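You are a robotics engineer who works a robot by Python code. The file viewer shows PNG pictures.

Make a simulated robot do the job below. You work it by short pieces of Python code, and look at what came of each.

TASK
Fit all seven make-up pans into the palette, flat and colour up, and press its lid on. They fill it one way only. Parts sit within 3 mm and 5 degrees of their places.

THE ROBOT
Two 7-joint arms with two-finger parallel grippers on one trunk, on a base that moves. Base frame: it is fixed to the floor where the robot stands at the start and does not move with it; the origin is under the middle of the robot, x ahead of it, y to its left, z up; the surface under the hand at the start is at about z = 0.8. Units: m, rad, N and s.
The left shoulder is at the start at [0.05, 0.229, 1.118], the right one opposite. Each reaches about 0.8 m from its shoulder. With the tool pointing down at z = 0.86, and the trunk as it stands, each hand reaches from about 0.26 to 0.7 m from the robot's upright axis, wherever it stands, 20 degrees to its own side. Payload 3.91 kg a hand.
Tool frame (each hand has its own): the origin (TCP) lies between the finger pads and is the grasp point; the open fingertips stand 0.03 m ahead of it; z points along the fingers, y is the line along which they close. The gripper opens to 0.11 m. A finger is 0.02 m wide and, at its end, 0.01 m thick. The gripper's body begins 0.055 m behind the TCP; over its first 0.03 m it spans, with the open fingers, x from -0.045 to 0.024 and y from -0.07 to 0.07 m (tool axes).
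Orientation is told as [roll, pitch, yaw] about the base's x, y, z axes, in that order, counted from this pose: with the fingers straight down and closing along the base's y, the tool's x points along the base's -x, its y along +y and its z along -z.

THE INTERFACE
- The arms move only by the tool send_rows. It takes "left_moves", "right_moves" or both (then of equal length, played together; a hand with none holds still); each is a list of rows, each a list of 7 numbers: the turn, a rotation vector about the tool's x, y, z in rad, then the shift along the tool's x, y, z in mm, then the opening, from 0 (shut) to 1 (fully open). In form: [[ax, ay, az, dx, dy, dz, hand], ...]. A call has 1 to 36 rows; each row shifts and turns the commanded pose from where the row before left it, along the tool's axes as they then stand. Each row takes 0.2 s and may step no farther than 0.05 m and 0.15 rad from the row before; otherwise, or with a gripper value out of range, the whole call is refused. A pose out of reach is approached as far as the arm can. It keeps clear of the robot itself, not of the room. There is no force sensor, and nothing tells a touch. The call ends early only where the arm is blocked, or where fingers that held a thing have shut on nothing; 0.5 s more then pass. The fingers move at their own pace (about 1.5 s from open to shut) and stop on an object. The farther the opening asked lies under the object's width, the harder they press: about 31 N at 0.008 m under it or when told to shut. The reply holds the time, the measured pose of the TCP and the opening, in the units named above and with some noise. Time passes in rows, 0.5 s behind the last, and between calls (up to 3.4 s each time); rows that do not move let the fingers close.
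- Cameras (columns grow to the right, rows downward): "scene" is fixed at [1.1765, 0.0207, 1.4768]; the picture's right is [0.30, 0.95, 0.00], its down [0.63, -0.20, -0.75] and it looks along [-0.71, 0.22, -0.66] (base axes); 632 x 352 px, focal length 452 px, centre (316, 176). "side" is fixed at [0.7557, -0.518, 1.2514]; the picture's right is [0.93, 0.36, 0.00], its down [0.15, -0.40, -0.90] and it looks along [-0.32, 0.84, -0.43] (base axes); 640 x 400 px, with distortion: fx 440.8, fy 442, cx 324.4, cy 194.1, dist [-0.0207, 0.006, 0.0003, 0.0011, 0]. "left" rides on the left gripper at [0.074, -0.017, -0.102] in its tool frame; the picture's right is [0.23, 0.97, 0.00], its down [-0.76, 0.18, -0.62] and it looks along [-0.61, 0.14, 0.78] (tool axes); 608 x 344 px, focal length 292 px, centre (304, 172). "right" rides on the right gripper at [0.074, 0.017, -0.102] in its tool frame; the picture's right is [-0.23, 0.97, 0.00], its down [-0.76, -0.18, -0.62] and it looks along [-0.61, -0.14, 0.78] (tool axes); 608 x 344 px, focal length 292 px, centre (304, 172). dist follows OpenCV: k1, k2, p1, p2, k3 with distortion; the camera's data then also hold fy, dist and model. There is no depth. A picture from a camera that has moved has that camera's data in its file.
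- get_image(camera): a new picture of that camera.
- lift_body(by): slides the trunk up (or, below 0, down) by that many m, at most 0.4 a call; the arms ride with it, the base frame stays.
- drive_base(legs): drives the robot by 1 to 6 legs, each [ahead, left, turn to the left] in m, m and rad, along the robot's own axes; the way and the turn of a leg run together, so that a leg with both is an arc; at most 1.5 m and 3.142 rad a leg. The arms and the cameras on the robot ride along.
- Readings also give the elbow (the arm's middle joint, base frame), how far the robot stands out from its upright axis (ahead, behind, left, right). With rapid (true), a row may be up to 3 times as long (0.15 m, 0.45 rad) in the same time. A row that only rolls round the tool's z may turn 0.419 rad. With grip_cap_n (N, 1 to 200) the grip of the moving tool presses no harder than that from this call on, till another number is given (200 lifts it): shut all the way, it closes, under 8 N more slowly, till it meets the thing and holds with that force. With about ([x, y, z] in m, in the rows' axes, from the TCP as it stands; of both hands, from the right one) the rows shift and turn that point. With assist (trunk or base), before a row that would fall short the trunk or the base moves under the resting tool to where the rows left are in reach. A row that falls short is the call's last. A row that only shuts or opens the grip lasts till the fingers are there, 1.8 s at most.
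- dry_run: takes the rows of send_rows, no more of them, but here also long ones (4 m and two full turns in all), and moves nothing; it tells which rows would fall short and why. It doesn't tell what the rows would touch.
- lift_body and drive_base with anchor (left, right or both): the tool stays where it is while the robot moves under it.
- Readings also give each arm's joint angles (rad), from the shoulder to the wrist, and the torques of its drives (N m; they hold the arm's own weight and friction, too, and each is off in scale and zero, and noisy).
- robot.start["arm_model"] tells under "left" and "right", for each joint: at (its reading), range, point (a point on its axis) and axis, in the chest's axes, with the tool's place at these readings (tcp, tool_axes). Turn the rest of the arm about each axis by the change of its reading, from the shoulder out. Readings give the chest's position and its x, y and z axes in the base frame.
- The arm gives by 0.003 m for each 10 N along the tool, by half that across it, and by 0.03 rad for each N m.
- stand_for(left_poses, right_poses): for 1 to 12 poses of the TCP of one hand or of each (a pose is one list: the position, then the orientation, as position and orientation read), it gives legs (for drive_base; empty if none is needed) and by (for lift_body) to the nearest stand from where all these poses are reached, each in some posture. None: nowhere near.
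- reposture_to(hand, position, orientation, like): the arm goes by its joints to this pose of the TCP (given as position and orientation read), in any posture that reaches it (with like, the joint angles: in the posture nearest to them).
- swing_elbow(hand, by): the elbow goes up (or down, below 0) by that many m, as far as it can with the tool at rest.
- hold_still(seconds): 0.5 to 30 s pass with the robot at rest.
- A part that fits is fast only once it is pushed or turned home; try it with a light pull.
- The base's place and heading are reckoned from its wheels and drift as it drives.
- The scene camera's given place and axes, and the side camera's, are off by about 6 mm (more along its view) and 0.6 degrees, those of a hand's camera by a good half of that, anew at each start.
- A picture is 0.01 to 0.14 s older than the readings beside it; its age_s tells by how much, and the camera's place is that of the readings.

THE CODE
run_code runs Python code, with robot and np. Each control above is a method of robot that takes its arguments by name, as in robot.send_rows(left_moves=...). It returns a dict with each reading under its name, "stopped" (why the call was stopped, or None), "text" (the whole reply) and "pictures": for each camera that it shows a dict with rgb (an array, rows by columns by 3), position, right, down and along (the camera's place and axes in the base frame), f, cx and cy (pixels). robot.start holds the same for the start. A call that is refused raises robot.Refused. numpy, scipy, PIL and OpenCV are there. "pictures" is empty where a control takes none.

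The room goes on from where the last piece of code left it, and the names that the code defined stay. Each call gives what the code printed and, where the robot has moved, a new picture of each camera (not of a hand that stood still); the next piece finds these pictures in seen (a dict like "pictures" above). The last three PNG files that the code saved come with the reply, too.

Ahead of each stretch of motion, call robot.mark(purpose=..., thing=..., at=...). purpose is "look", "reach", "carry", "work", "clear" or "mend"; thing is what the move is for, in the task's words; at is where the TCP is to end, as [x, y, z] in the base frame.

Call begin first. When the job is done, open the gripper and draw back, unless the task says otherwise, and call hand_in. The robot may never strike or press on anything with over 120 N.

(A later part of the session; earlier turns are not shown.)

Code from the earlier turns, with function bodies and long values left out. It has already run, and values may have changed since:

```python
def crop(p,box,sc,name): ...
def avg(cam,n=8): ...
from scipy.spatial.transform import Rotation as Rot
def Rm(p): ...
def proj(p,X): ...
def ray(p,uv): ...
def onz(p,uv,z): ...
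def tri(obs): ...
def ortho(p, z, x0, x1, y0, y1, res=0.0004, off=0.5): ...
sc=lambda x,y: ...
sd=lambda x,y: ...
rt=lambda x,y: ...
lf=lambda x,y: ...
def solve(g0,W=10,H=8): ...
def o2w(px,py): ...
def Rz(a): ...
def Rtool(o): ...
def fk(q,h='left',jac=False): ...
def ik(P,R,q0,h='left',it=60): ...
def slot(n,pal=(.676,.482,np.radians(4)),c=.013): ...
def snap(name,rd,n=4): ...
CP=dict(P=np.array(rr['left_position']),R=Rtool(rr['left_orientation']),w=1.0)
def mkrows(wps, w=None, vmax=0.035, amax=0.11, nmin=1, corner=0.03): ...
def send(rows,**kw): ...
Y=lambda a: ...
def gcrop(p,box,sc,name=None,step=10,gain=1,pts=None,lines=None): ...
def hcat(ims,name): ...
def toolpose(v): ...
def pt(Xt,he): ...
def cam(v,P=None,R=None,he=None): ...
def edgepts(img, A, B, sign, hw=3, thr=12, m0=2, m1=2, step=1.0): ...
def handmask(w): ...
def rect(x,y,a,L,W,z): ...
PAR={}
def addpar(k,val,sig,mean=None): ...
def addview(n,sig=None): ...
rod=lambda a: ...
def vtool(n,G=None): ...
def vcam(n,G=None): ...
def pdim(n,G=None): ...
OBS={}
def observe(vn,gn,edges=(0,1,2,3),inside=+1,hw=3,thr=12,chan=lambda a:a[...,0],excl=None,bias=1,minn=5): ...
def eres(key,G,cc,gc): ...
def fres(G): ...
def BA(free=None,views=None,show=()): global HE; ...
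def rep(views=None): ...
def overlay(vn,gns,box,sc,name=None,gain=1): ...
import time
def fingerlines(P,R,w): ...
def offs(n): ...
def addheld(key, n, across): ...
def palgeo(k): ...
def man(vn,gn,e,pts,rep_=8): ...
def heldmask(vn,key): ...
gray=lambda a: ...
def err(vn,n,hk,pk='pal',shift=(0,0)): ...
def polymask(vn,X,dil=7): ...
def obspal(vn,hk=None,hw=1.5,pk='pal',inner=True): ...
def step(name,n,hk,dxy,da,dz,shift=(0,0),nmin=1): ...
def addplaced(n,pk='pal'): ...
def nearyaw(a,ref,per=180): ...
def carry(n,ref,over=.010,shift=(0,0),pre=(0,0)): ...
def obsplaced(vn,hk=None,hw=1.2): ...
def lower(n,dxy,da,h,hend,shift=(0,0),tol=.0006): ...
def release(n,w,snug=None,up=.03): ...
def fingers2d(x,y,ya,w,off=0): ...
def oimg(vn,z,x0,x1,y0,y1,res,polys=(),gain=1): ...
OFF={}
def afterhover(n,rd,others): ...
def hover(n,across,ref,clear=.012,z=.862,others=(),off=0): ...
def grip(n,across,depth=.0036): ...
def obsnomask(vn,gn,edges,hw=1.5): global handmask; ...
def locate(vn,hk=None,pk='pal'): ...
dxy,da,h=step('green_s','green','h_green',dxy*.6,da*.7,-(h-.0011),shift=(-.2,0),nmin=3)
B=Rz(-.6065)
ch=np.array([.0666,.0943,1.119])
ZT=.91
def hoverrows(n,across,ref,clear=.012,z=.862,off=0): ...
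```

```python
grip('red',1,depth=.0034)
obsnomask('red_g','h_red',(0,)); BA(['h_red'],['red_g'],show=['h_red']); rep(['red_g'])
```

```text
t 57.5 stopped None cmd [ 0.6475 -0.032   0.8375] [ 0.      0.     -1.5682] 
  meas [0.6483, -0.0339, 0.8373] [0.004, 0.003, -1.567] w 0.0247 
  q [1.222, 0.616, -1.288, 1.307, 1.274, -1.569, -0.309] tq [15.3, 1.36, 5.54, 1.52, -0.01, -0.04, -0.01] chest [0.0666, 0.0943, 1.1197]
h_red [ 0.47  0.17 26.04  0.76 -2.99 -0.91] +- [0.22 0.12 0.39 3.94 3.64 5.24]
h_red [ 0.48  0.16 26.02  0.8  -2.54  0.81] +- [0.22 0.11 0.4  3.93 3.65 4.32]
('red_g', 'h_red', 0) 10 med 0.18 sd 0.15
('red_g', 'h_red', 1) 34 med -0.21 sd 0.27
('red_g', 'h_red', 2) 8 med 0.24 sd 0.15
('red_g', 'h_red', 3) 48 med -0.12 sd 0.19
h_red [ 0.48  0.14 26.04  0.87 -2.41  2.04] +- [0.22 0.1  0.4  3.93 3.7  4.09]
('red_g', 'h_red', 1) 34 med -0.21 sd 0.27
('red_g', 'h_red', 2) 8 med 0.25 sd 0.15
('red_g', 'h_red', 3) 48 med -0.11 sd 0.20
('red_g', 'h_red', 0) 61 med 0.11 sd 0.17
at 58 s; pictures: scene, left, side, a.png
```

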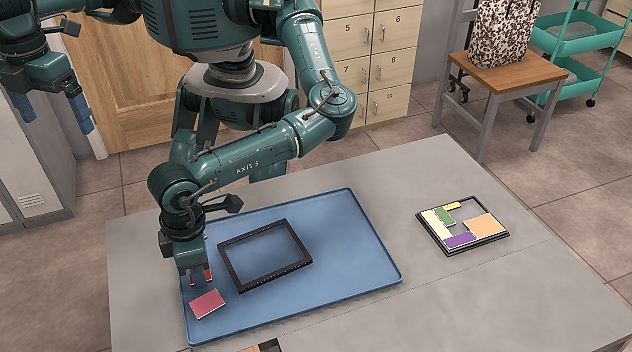

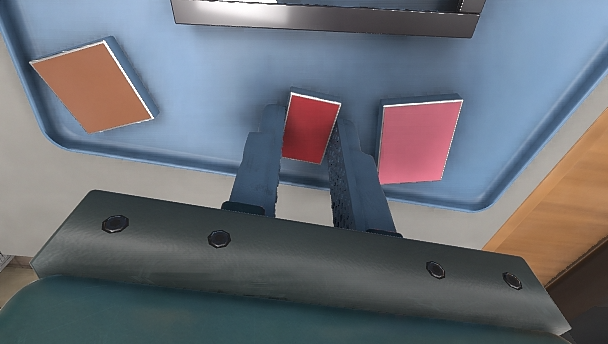

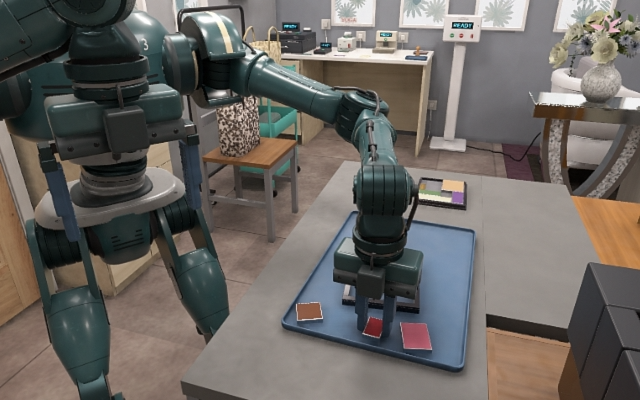

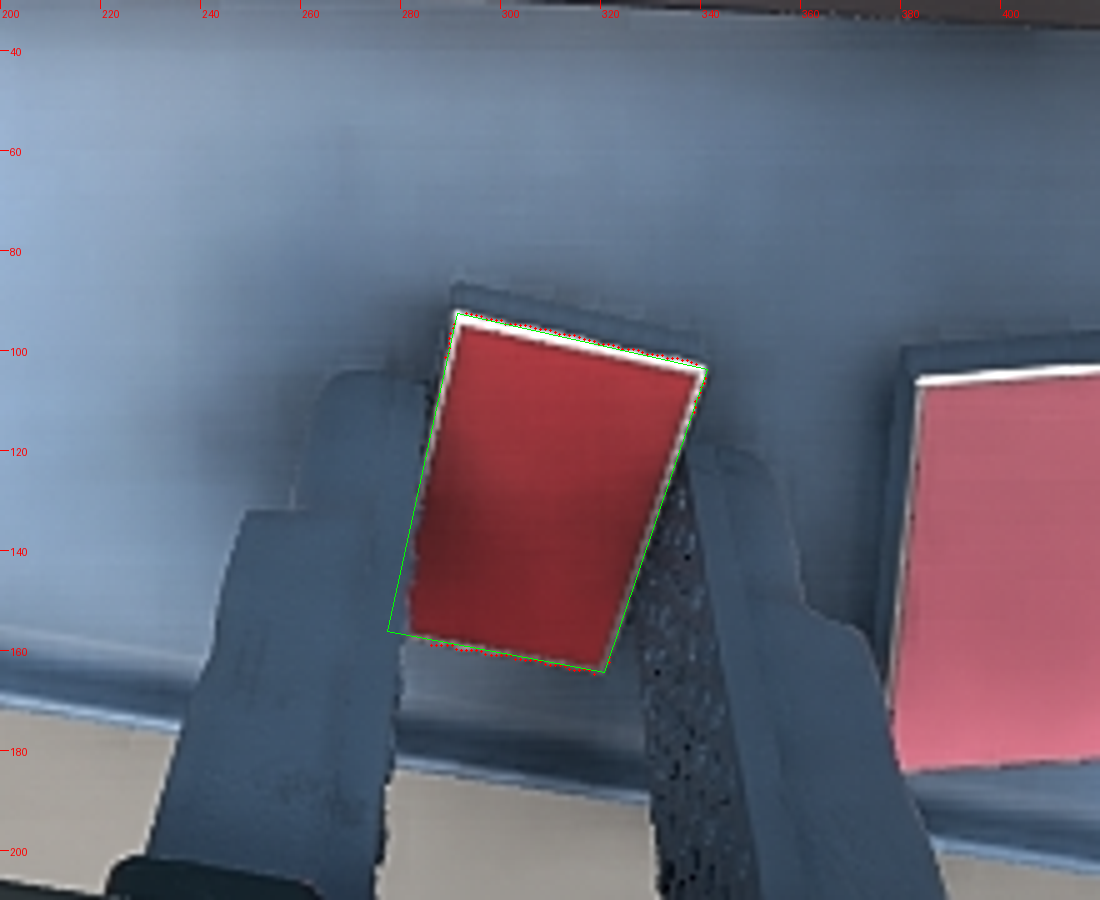

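```python
dxy,da,h=carry('red',-86,over=.010,shift=(-.1,.15))
```

```text
-85.81364197874444 19 every row is in reach
t 61.8 stopped None cmd [0.688  0.4617 0.8504] [ 0.      0.     -1.4977] 
  meas [0.6879, 0.4604, 0.8509] [0.003, 0.004, -1.504] w 0.0247 
  q [1.037, 1.679, -1.372, 1.353, 1.696, -1.262, -1.236] tq [4.08, 7.82, 5.2, -1.05, 0.06, 0.04, -0.03] chest [0.0666, 0.0943, 1.1196]
he [ 1.9  -2.2  -1.54  3.86  0.88  1.88] +- [0.16 0.13 0.3  0.58 0.66 0.61]
cell [12.98  1.44] +- [0.02 0.07]
pal [673.84 480.74  71.07] +- [0.13 0.12 0.82]
pdim [104.4  130.61   3.94   2.72] +- [0.14 0.17 0.07 0.08]
pz [810.34   5.98   5.72  10.72] +- [0.29 0.1  0.17 0.22]
proud [1.42] +- [0.1]
h_red [ 0.45  0.15 26.08  0.89 -2.38  2.09] +- [0.25 0.12 0.45 3.93 3.71 4.12]
v_red_p [-0.09 -0.18 -0.06 -0.03  0.27  0.86] +- [0.12 0.13 0.13 0.73 0.74 0.59]
('red_p', 'pal_g', 1) 76 med -0.03 sd 0.20
('red_p', 'pal_g', 2) 22 med -0.20 sd 0.29
('red_p', 'pal_g', 3) 80 med -0.02 sd 0.22
('red_p', 'pal_ft', 1) 160 med -0.30 sd 0.18
('red_p', 'pal_ot', 2) 83 med -0.12 sd 0.22
('red_p', 'pal_ft', 3) 147 med 0.03 sd 0.26
('red_p', 'p_tan', 1) 76 med 0.12 sd 0.18
('red_p', 'p_tan', 2) 94 med -0.04 sd 0.29
('red_p', 'p_tan', 3) 105 med -0.04 sd 0.11
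('red_p', 'p_cream', 0) 47 med -0.24 sd 0.22
('red_p', 'p_cream', 1) 31 med -0.18 sd 0.13
('red_p', 'p_cream', 2) 62 med 0.02 sd 0.17
('red_p', 'p_cream', 3) 13 med 0.17 sd 0.35
('red_p', 'p_purple', 0) 42 med -0.13 sd 0.23
('red_p', 'p_purple', 1) 15 med -0.13 sd 0.15
('red_p', 'p_purple', 2) 10 med -0.45 sd 0.21
('red_p', 'p_purple', 3) 40 med -0.05 sd 0.11
('red_p', 'p_green', 0) 75 med -0.24 sd 0.22
('red_p', 'p_green', 1) 39 med -0.14 sd 0.12
('red_p', 'p_green', 2) 49 med -0.19 sd 0.15
red_p to go mm [0.44 1.17] deg 0.23 tips over wall 9.6 top over wall 13.5 normal [-0.0004 -0.0016  1.    ] offs [-0.0006 -0.0011 -0.0004] [ 0.004  -0.0012 -0.0039]
at 62 s; pictures: scene, left, side, a.png
```

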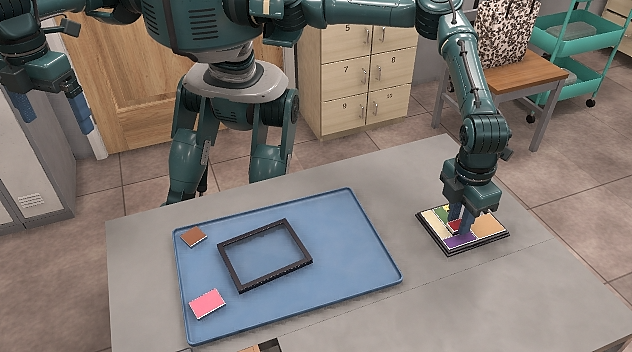

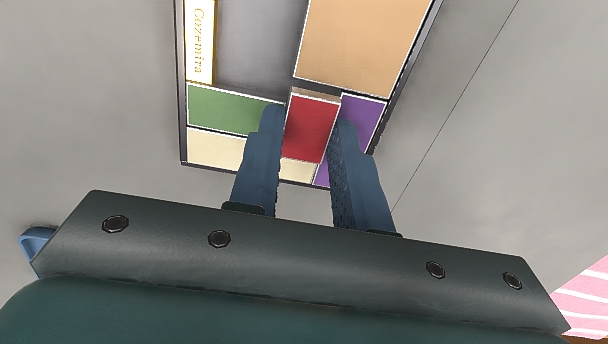

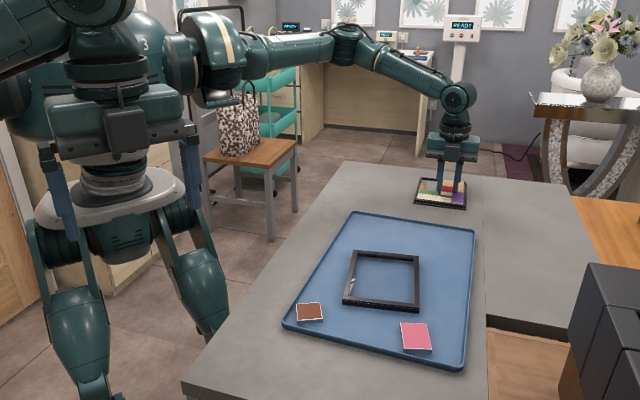

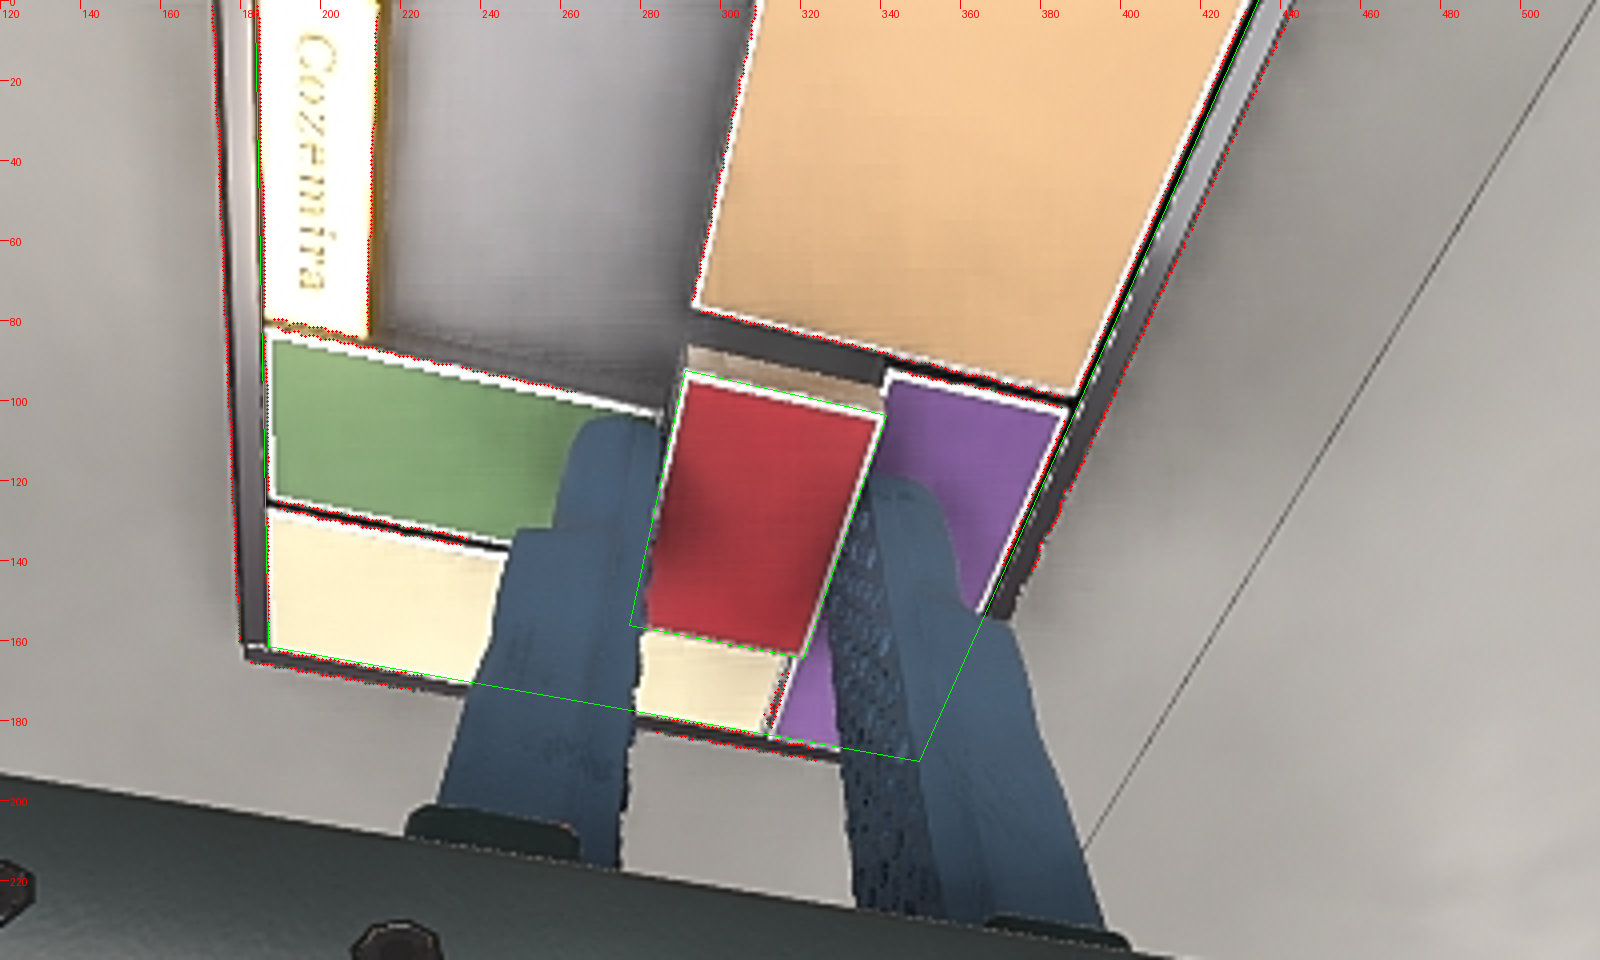

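```python
def lower(n,dxy,da,h,hend,shift=(0,0),tol=(.0007,.0009)):
    hk='h_'+n; prot=.0073-(.03-PAR[hk][2])
    dxy,da,h=step(n+'_q',n,hk,dxy*.6,da*.5,-(h-prot-.0021),shift,nmin=2)
    if (np.abs(dxy)>np.array(tol)).any() or abs(da)>.012: print('NOT ALIGNED'); return dxy,da,h
    r_=step(n+'_s',n,hk,dxy*.5,0,-(h-hend),shift,nmin=2)
    overlay(n+'_s',[hk],(200,20,440,220),5,'a.png',1.2); return r_
dxy,da,h=lower('red',dxy,da,h,.0024,shift=(-.1,.15))
```

```text
t 62.7 stopped None cmd [0.6883 0.4624 0.8463] [ 0.      0.     -1.4958] 
  meas [0.6888, 0.461, 0.8464] [-0.001, -0.001, -1.496] w 0.0247 
  q [1.031, 1.672, -1.379, 1.335, 1.709, -1.251, -1.243] tq [4.36, 7.13, 5.72, -1.25, -0.07, 0.0, -0.02] chest [0.0666, 0.0943, 1.1196]
red_q to go mm [0.01 0.06] deg -0.27 tips over wall 5.5 top over wall 9.4 normal [0.0022 0.0038 1.    ] offs [-0.0003 -0.0005 -0.0005] [-0.0014  0.0015  0.0028]
t 63.5 stopped None cmd [0.6883 0.4625 0.8432] [ 0.      0.     -1.4958] 
  meas [0.6883, 0.4621, 0.844] [0.001, -0.001, -1.496] w 0.0247 
  q [1.028, 1.67, -1.382, 1.333, 1.71, -1.243, -1.244] tq [4.39, 7.3, 5.46, -1.22, 0.02, -0.04, -0.05] chest [0.0667, 0.0944, 1.1196]
red_s to go mm [-0.37  0.03] deg -0.08 tips over wall 3.0 top over wall 6.9 normal [0.0002 0.0043 1.    ] offs [-0.     -0.0005  0.0001] [-0.0018 -0.0005 -0.0004]
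at 64 s; pictures: scene, left, side, a.png
```

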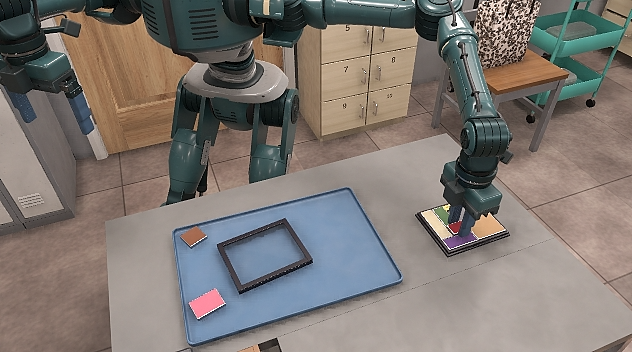

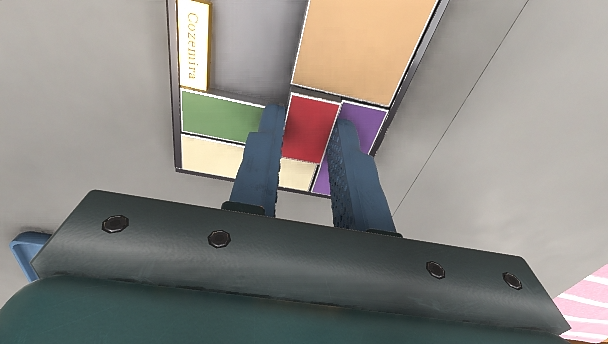

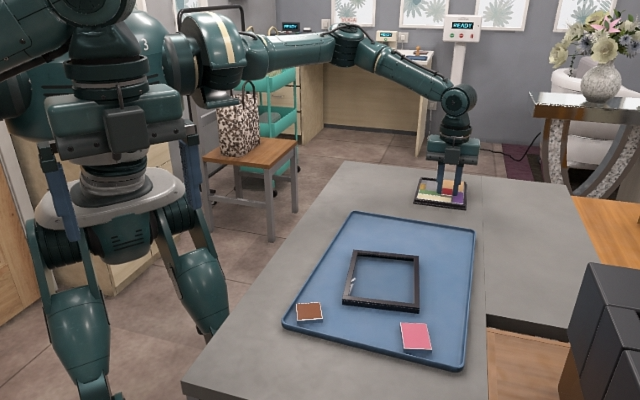

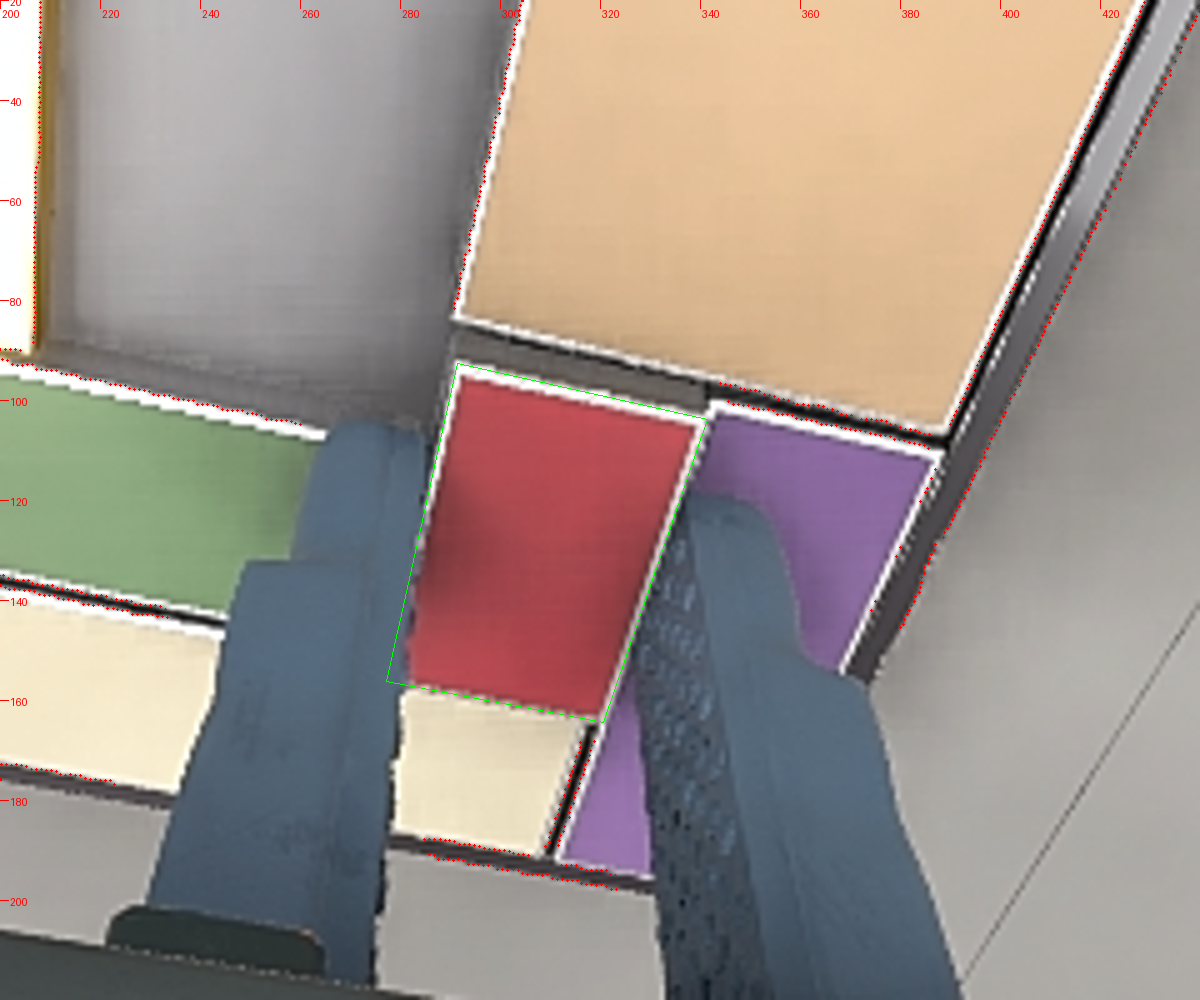

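```python
def rep(views=None,lim=.3):
    for k in OBS:
        if views is None or k[0] in views:
            r_=eres(k,PAR,{},{})
            if abs(np.median(r_))>lim or r_.std()>.45: print(k,len(r_),'med %.2f sd %.2f'%(np.median(r_)*np.sign(OBS[k][1] or 1),r_.std()))
t0=time.time(); release('red',.29); print(time.time()-t0)
```

```text
t 65.3 stopped None cmd [0.6883 0.4625 0.8732] [ 0.      0.     -1.4958] 
  meas [0.6884, 0.4615, 0.8717] [0.001, -0.001, -1.496] w 0.0316 
  q [1.054, 1.7, -1.325, 1.36, 1.693, -1.325, -1.237] tq [4.81, 7.51, 5.73, -0.8, 0.0, -0.06, -0.04] chest [0.0667, 0.0943, 1.1196]
he [ 1.88 -2.19 -1.46  4.12  0.87  1.9 ] +- [0.16 0.13 0.3  0.55 0.64 0.6 ]
cell [12.97  1.43] +- [0.02 0.06]
pal [673.89 480.75  71.09] +- [0.12 0.12 0.81]
pdim [104.4  130.56   3.95   2.72] +- [0.14 0.17 0.07 0.08]
pz [810.3    5.99   5.76  10.74] +- [0.28 0.1  0.16 0.22]
ztray [810.49] +- [0.31]
proud [1.45] +- [0.09]
v_red_u [-0.05 -0.05 -0.04  0.13 -0.12 -0.71] +- [0.11 0.13 0.13 0.74 0.74 0.59]
p_tan [-0.59  0.43 -3.77] +- [0.04 0.05 1.01]
p_cream [-0.27 -0.13 -0.21] +- [0.05 0.06 1.19]
p_purple [-0.35 -0.22  3.49] +- [0.06 0.05 1.56]
p_green [0.03 0.42 2.05] +- [0.05 0.06 2.51]
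p_red [0.23 0.24 3.77] +- [0.08 0.09 5.82]
('red_u', 'p_purple', 1) 86 med 0.61 sd 0.23
('red_u', 'p_purple', 3) 25 med -0.41 sd 0.16
33.34253263473511
at 65 s; pictures: scene, left, side, a.png
```

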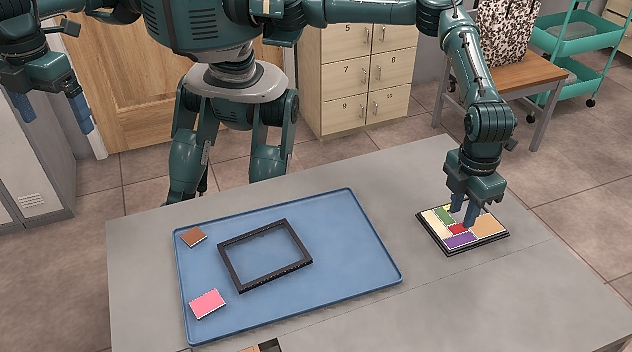

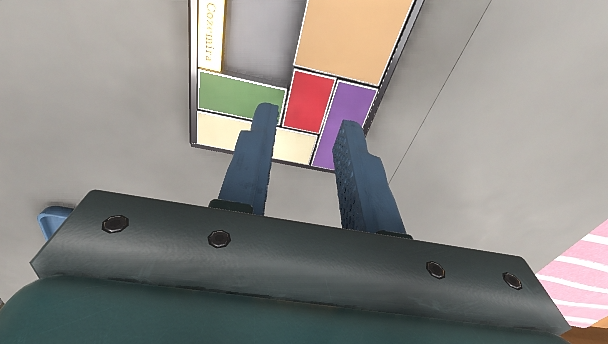

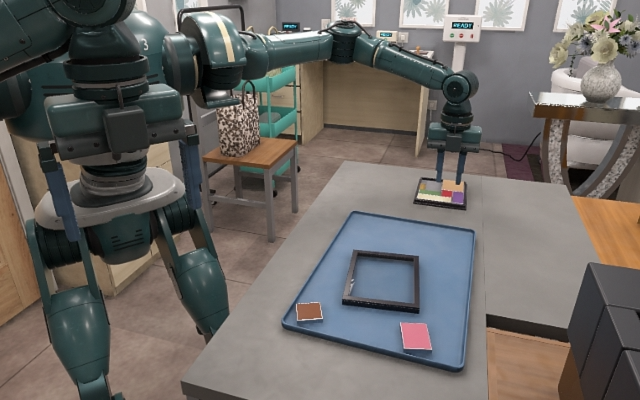

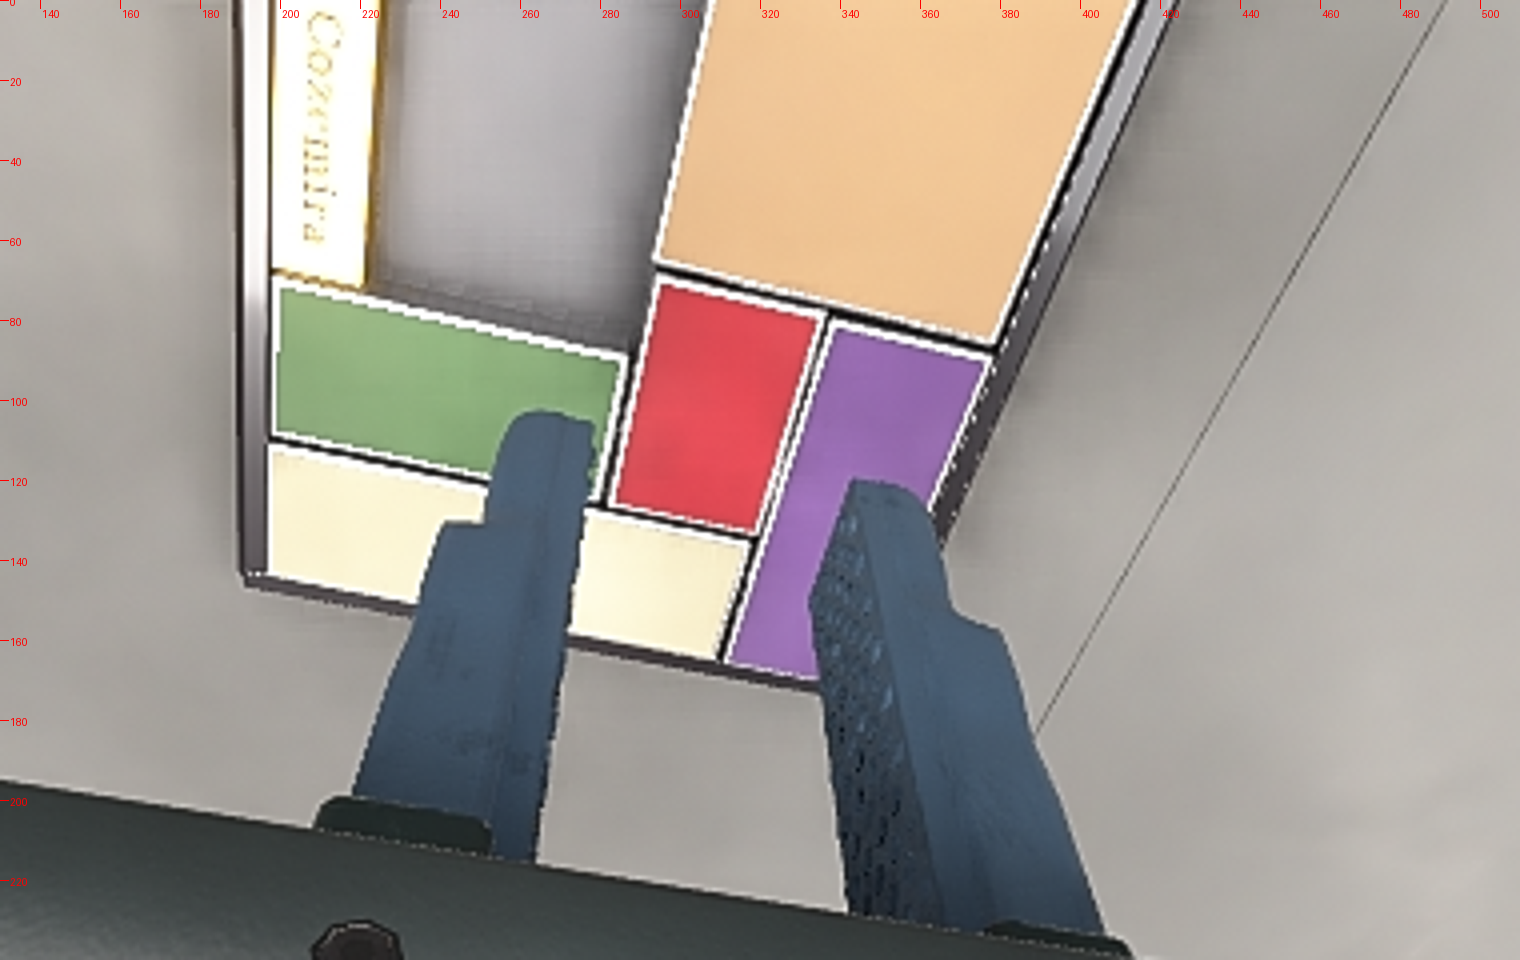

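```python
def afterhover(n,rd,others):
    vn=n+'_h'; snap(vn,rd); addview(vn)
    for hw in(6,2):
        for m in (n,*others): observe(vn,'t_'+m,hw=hw)
        BA(['v_'+vn]+['t_'+m for m in (n,*others)],[vn,'v0','scene','side','red_h'],show=['t_'+n,'v_'+vn] if hw==2 else ())
    print(offs(vn)); rep([vn])
    overlay(vn,['t_'+m for m in (n,*others)],(100,0,500,240),3,'b.png')
ZT=.90
hover('pink',1,-72,clear=.012)
P,R=vtool('pink_h'); assert np.linalg.norm(P[:2]-PAR['t_pink'][:2])<.004
grip('pink',1,depth=.0032)
obsnomask('pink_g','h_pink',(0,)); BA(['h_pink'],['pink_g'],show=['h_pink']); rep(['pink_g'])
```

```text
18 every row is in reach
t 69.4 stopped None cmd [ 0.7062 -0.0281  0.862 ] [ 0.      0.     -1.2542] 
  meas [0.7057, -0.0292, 0.8598] [-0.004, 0.0, -1.255] w 0.0497 
  q [1.295, 0.539, -1.248, 1.014, 1.279, -1.595, -0.215] tq [16.55, 1.64, 4.85, 1.77, -0.05, -0.03, -0.01] chest [0.0666, 0.0943, 1.1193]
t_pink [  706.21   -28.08 -1255.21] +- [0.07 0.07 3.04]
v_pink_h [ 1.06  0.55  0.59  0.06 -0.27 -0.  ] +- [0.12 0.14 0.27 0.79 0.8  0.79]
(array([ 0.0007, -0.0009, -0.002 ]), array([-0.0018,  0.0031,  0.0004]))
t 71.4 stopped None cmd [ 0.7057 -0.0275  0.8383] [ 0.      0.     -1.2556] 
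  meas [0.7068, -0.0274, 0.8388] [-0.002, 0.0, -1.255] w 0.0379 
  q [1.258, 0.534, -1.25, 1.0, 1.264, -1.555, -0.225] tq [16.48, 1.47, 4.78, 1.56, 0.0, -0.02, -0.01] chest [0.0667, 0.0943, 1.1192]
h_pink [-0.76  0.34 27.96  0.39 -0.03 -3.37] +- [0.17 0.09 0.31 3.82 3.39 3.18]
h_pink [-0.77  0.34 27.95  0.44 -0.4  -3.68] +- [0.16 0.09 0.3  3.82 3.39 3.23]
('pink_g', 'h_pink', 1) 60 med 0.08 sd 0.49
h_pink [-0.78  0.31 27.97  0.64 -0.32 -2.44] +- [0.17 0.09 0.32 3.82 3.45 3.47]
('pink_g', 'h_pink', 1) 60 med 0.06 sd 0.48
at 71 s; pictures: scene, left, side, b.png, a.png
```

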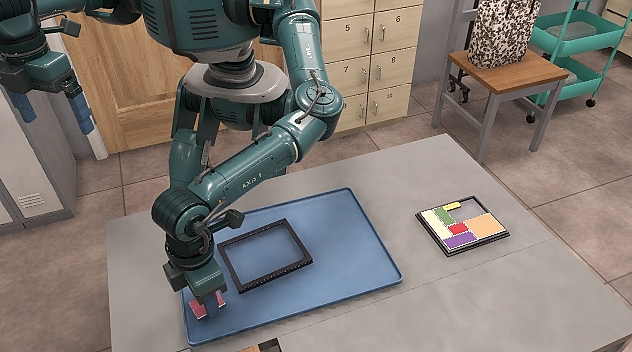

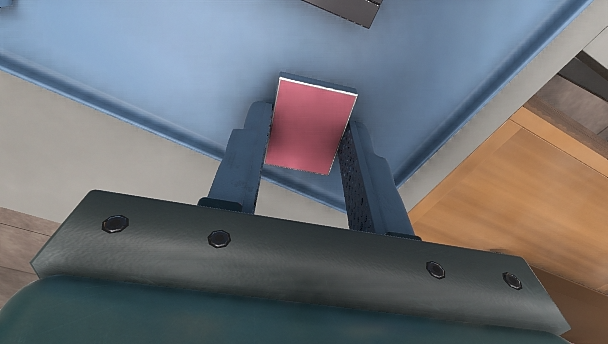

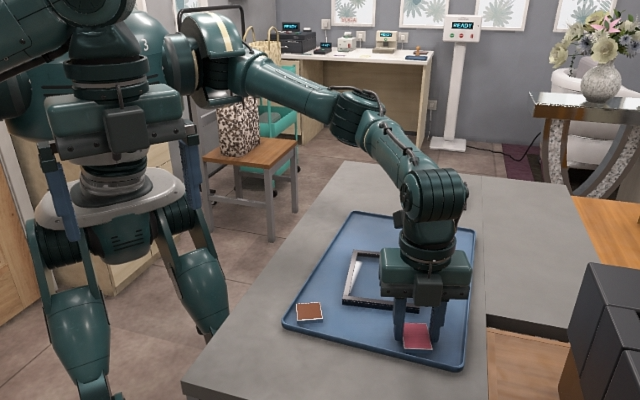

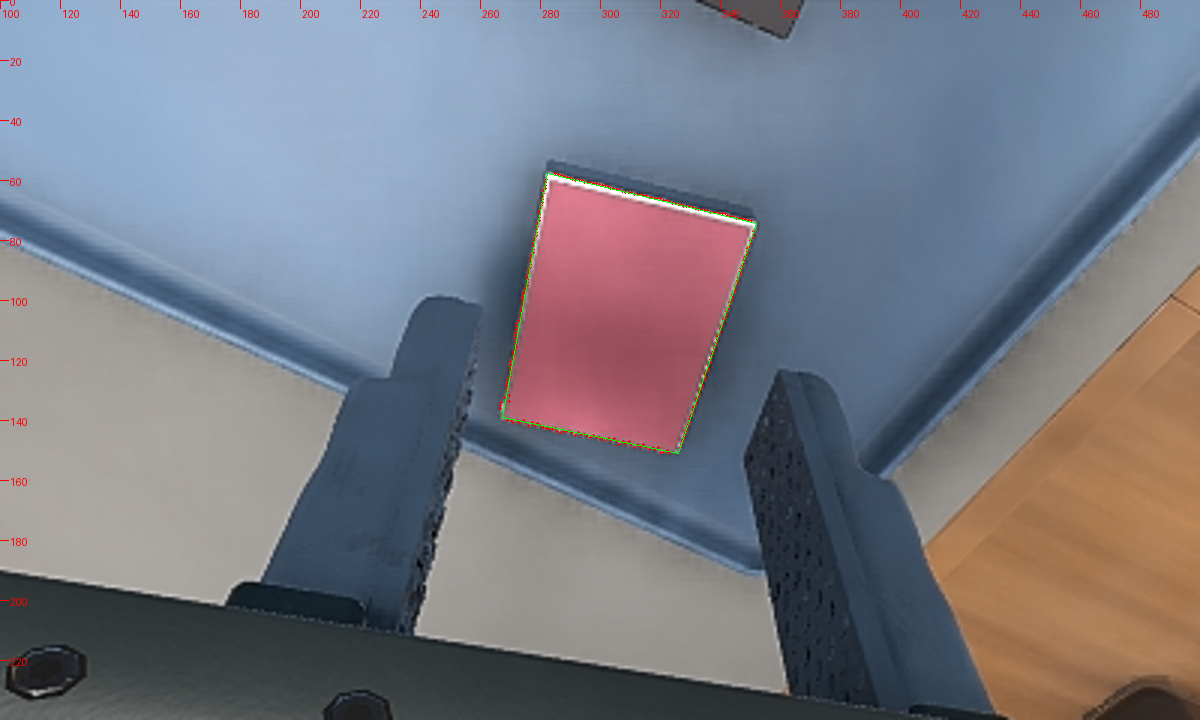

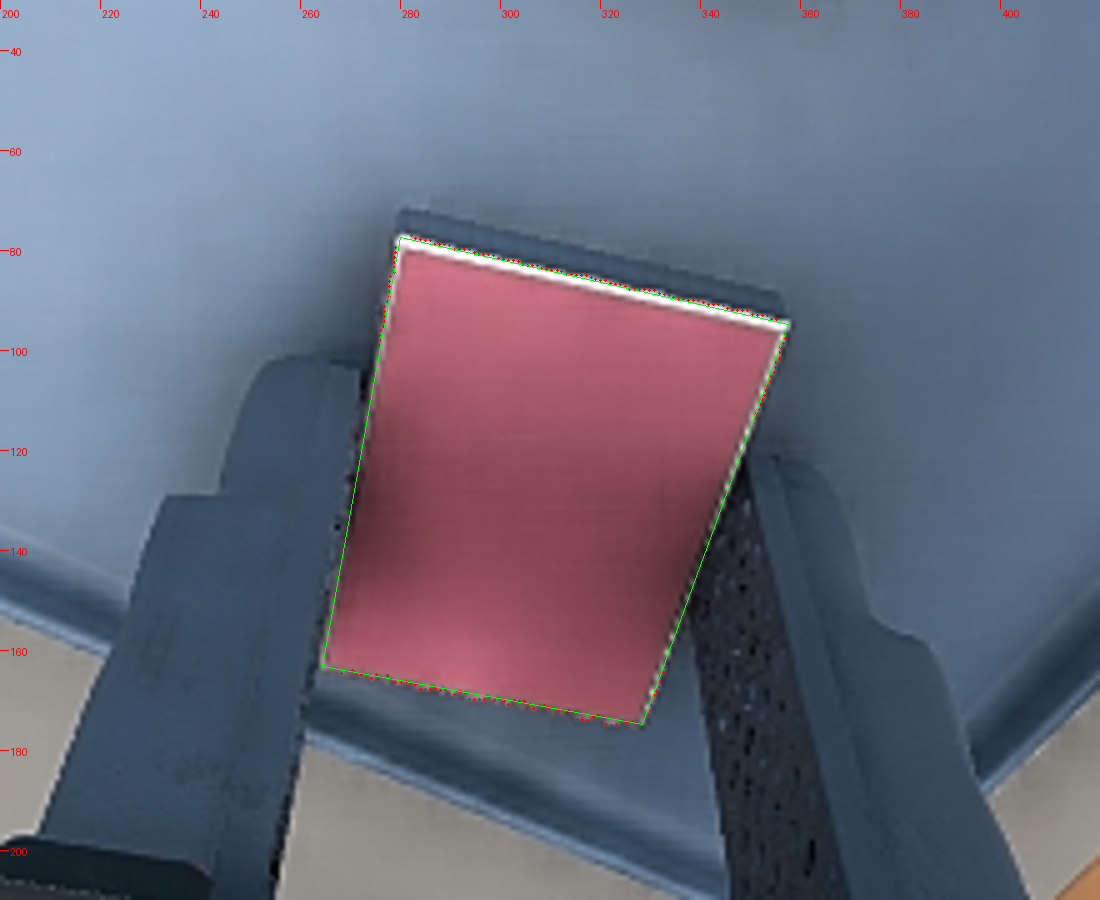

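```python
def carry(n,ref,over=.010,shift=(0,0),pre=(0,0)):
    pl=PAR['pal']; hk='h_'+n; ya=nearyaw(np.degrees(pl[2]+PAR[hk][5]),ref,90); R=Y(ya)
    t=slot(n,pl,PAR['cell'][0])-(R@PAR[hk][:3])[:2]+np.array(pre)/1000
    rows=mkrows([([*CP['P'][:2],.89],CP['R']),([*t,.89],R),([*t,PAR['pz'][0]+.03+over],R)],corner=.04,amax=.12,vmax=.032)
    txt=robot.dry_run(left_moves=rows)['text']; print(ya,len(rows),txt); assert 'every row' in txt
    robot.mark(purpose='carry',thing=n+' make-up pan',at=[*map(float,t),.842])
    rd=send(rows+[[0,0,0,0,0,0,0.]]); vn=n+'_p'; snap(vn,rd); addview(vn); locate(vn,hk); rep([vn]); print(PAR['v_'+vn])
    overlay(vn,['pal_it',hk],(60,0,460,240),4,'a.png')
    return err(vn,n,hk,shift=shift)
dxy,da,h=carry('pink',4,over=.011,shift=(-.1,.1))
```

```text
3.933735371124982 23 every row is in reach
t 76.6 stopped None cmd [0.644  0.5238 0.8513] [0.     0.     0.0687] 
  meas [0.6441, 0.5243, 0.8511] [0.001, -0.003, 0.068] w 0.0379 
  q [0.972, 1.848, -1.449, 1.389, 1.824, -1.155, 0.173] tq [2.35, 8.08, 5.0, -1.91, 0.08, 0.06, -0.05] chest [0.0666, 0.0944, 1.119]
('pink_p', 'pal_g', 0) 9 med 0.36 sd 0.21
('pink_p', 'pal_ot', 2) 180 med -0.41 sd 0.28
('pink_p', 'p_purple', 1) 68 med 0.40 sd 0.48
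[-0.0001 -0.0005  0.0001 -0.0003  0.0004 -0.0003]
pink_p to go mm [-0.42 -0.46] deg 0.07 tips over wall 10.5 top over wall 12.6 normal [-0.0024 -0.001   1.    ] offs [ 0.0003  0.0005 -0.0005] [ 0.0016 -0.0021 -0.0012]
at 77 s; pictures: scene, left, side, a.png
```

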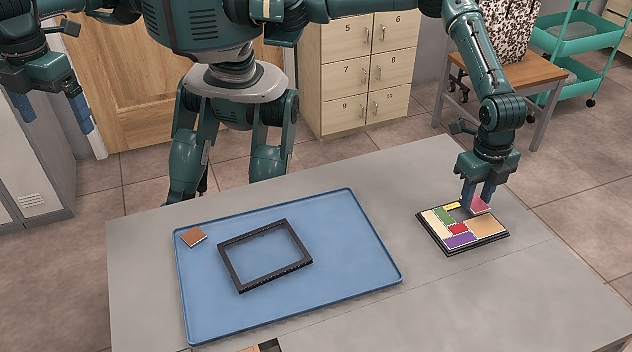

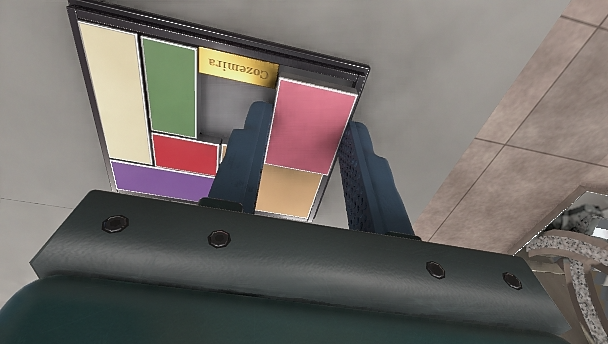

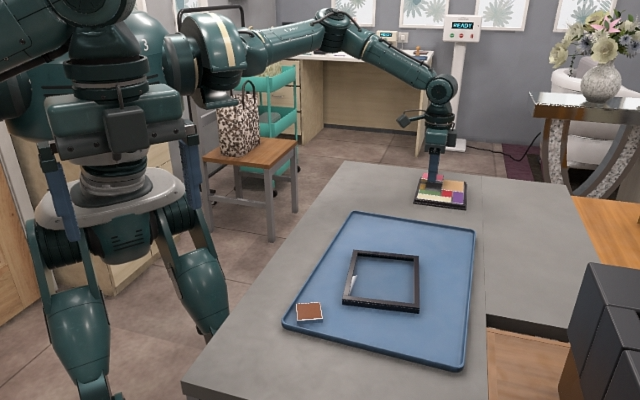

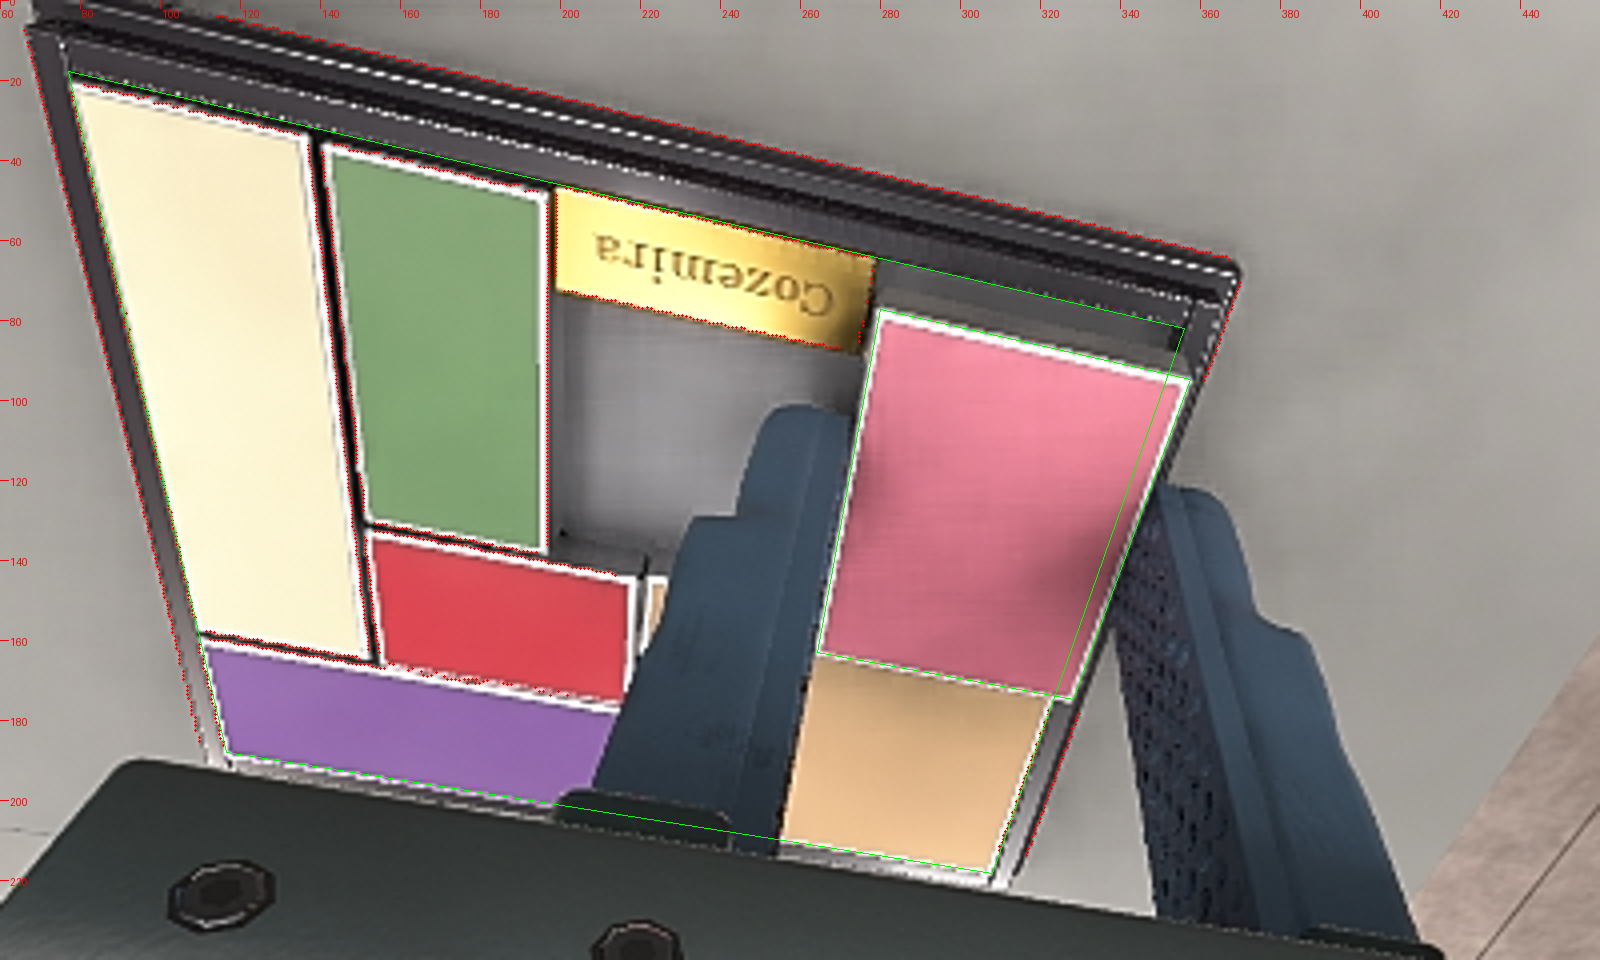

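```python
dxy,da,h=lower('pink',dxy*1.2,da,h,.0012,shift=(-.1,.1),tol=(.0005,.0005))
```

```text
t 77.3 stopped None cmd [0.6437 0.5235 0.8481] [0.     0.     0.0693] 
  meas [0.6441, 0.5226, 0.8488] [0.0, -0.003, 0.068] w 0.0379 
  q [0.97, 1.845, -1.454, 1.391, 1.824, -1.147, 0.176] tq [1.85, 8.26, 5.11, -1.36, -0.03, 0.04, 0.05] chest [0.0667, 0.0944, 1.119]
pink_q to go mm [-0.23  0.54] deg 0.07 tips over wall 8.0 top over wall 10.0 normal [-0.0026 -0.0004  1.    ] offs [ 0.0004 -0.0001  0.0001] [ 0.001  -0.0023 -0.0018]
NOT ALIGNED
at 77 s; pictures: scene, side
```

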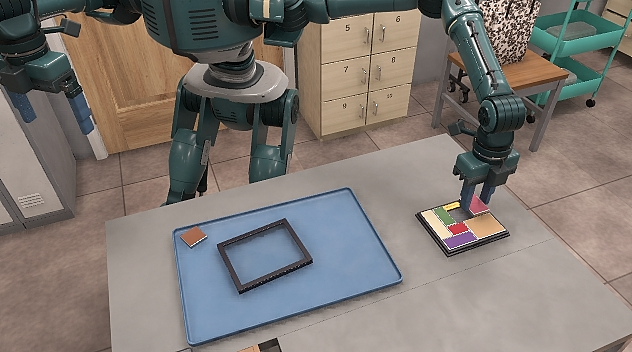

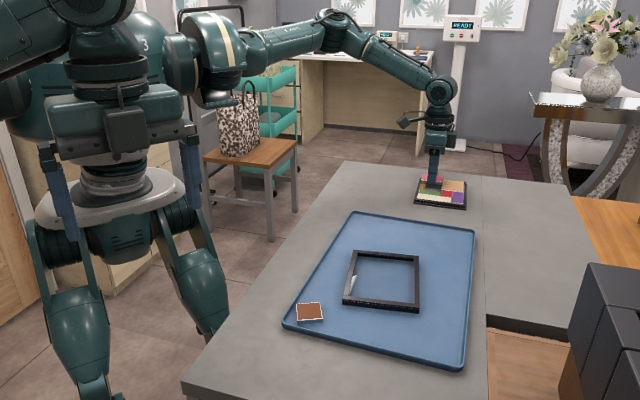

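```python
def sink(name,n,dxy,dz,shift=(0,0)):
    hk='h_'+n; r1=mkrows([(CP['P']+[*dxy,-.001],CP['R'])]); k=max(1,int(round(abs(dz+.001)/.002)))
    rows=r1+[[0,0,0,0,0,float(-(dz+.001)/k*1000),CP['w']]]*k
    rd=send(rows); snap(name,rd); addview(name); locate(name,hk); overlay(name,[hk],(200,20,440,220),5,'a.png',1.2)
    return err(name,n,hk,shift=shift)
dxy,da,h=sink('pink_s','pink',dxy*.65,-(h-.001),shift=(-.1,.1))
```

```text
t 78.4 stopped None cmd [0.6436 0.5238 0.8412] [0.     0.     0.0693] 
  meas [0.6444, 0.5236, 0.8407] [0.0, -0.003, 0.068] w 0.0379 
  q [0.965, 1.836, -1.471, 1.384, 1.831, -1.126, 0.173] tq [1.89, 8.36, 4.98, -1.64, -0.02, -0.03, 0.02] chest [0.0667, 0.0943, 1.119]
pink_s to go mm [ 0.32 -0.05] deg 0.04 tips over wall 0.5 top over wall 2.5 normal [-0.002   0.0001  1.    ] offs [-0.      0.0001 -0.0003] [ 0.0005 -0.0017 -0.0012]
at 78 s; pictures: scene, left, side, a.png
```

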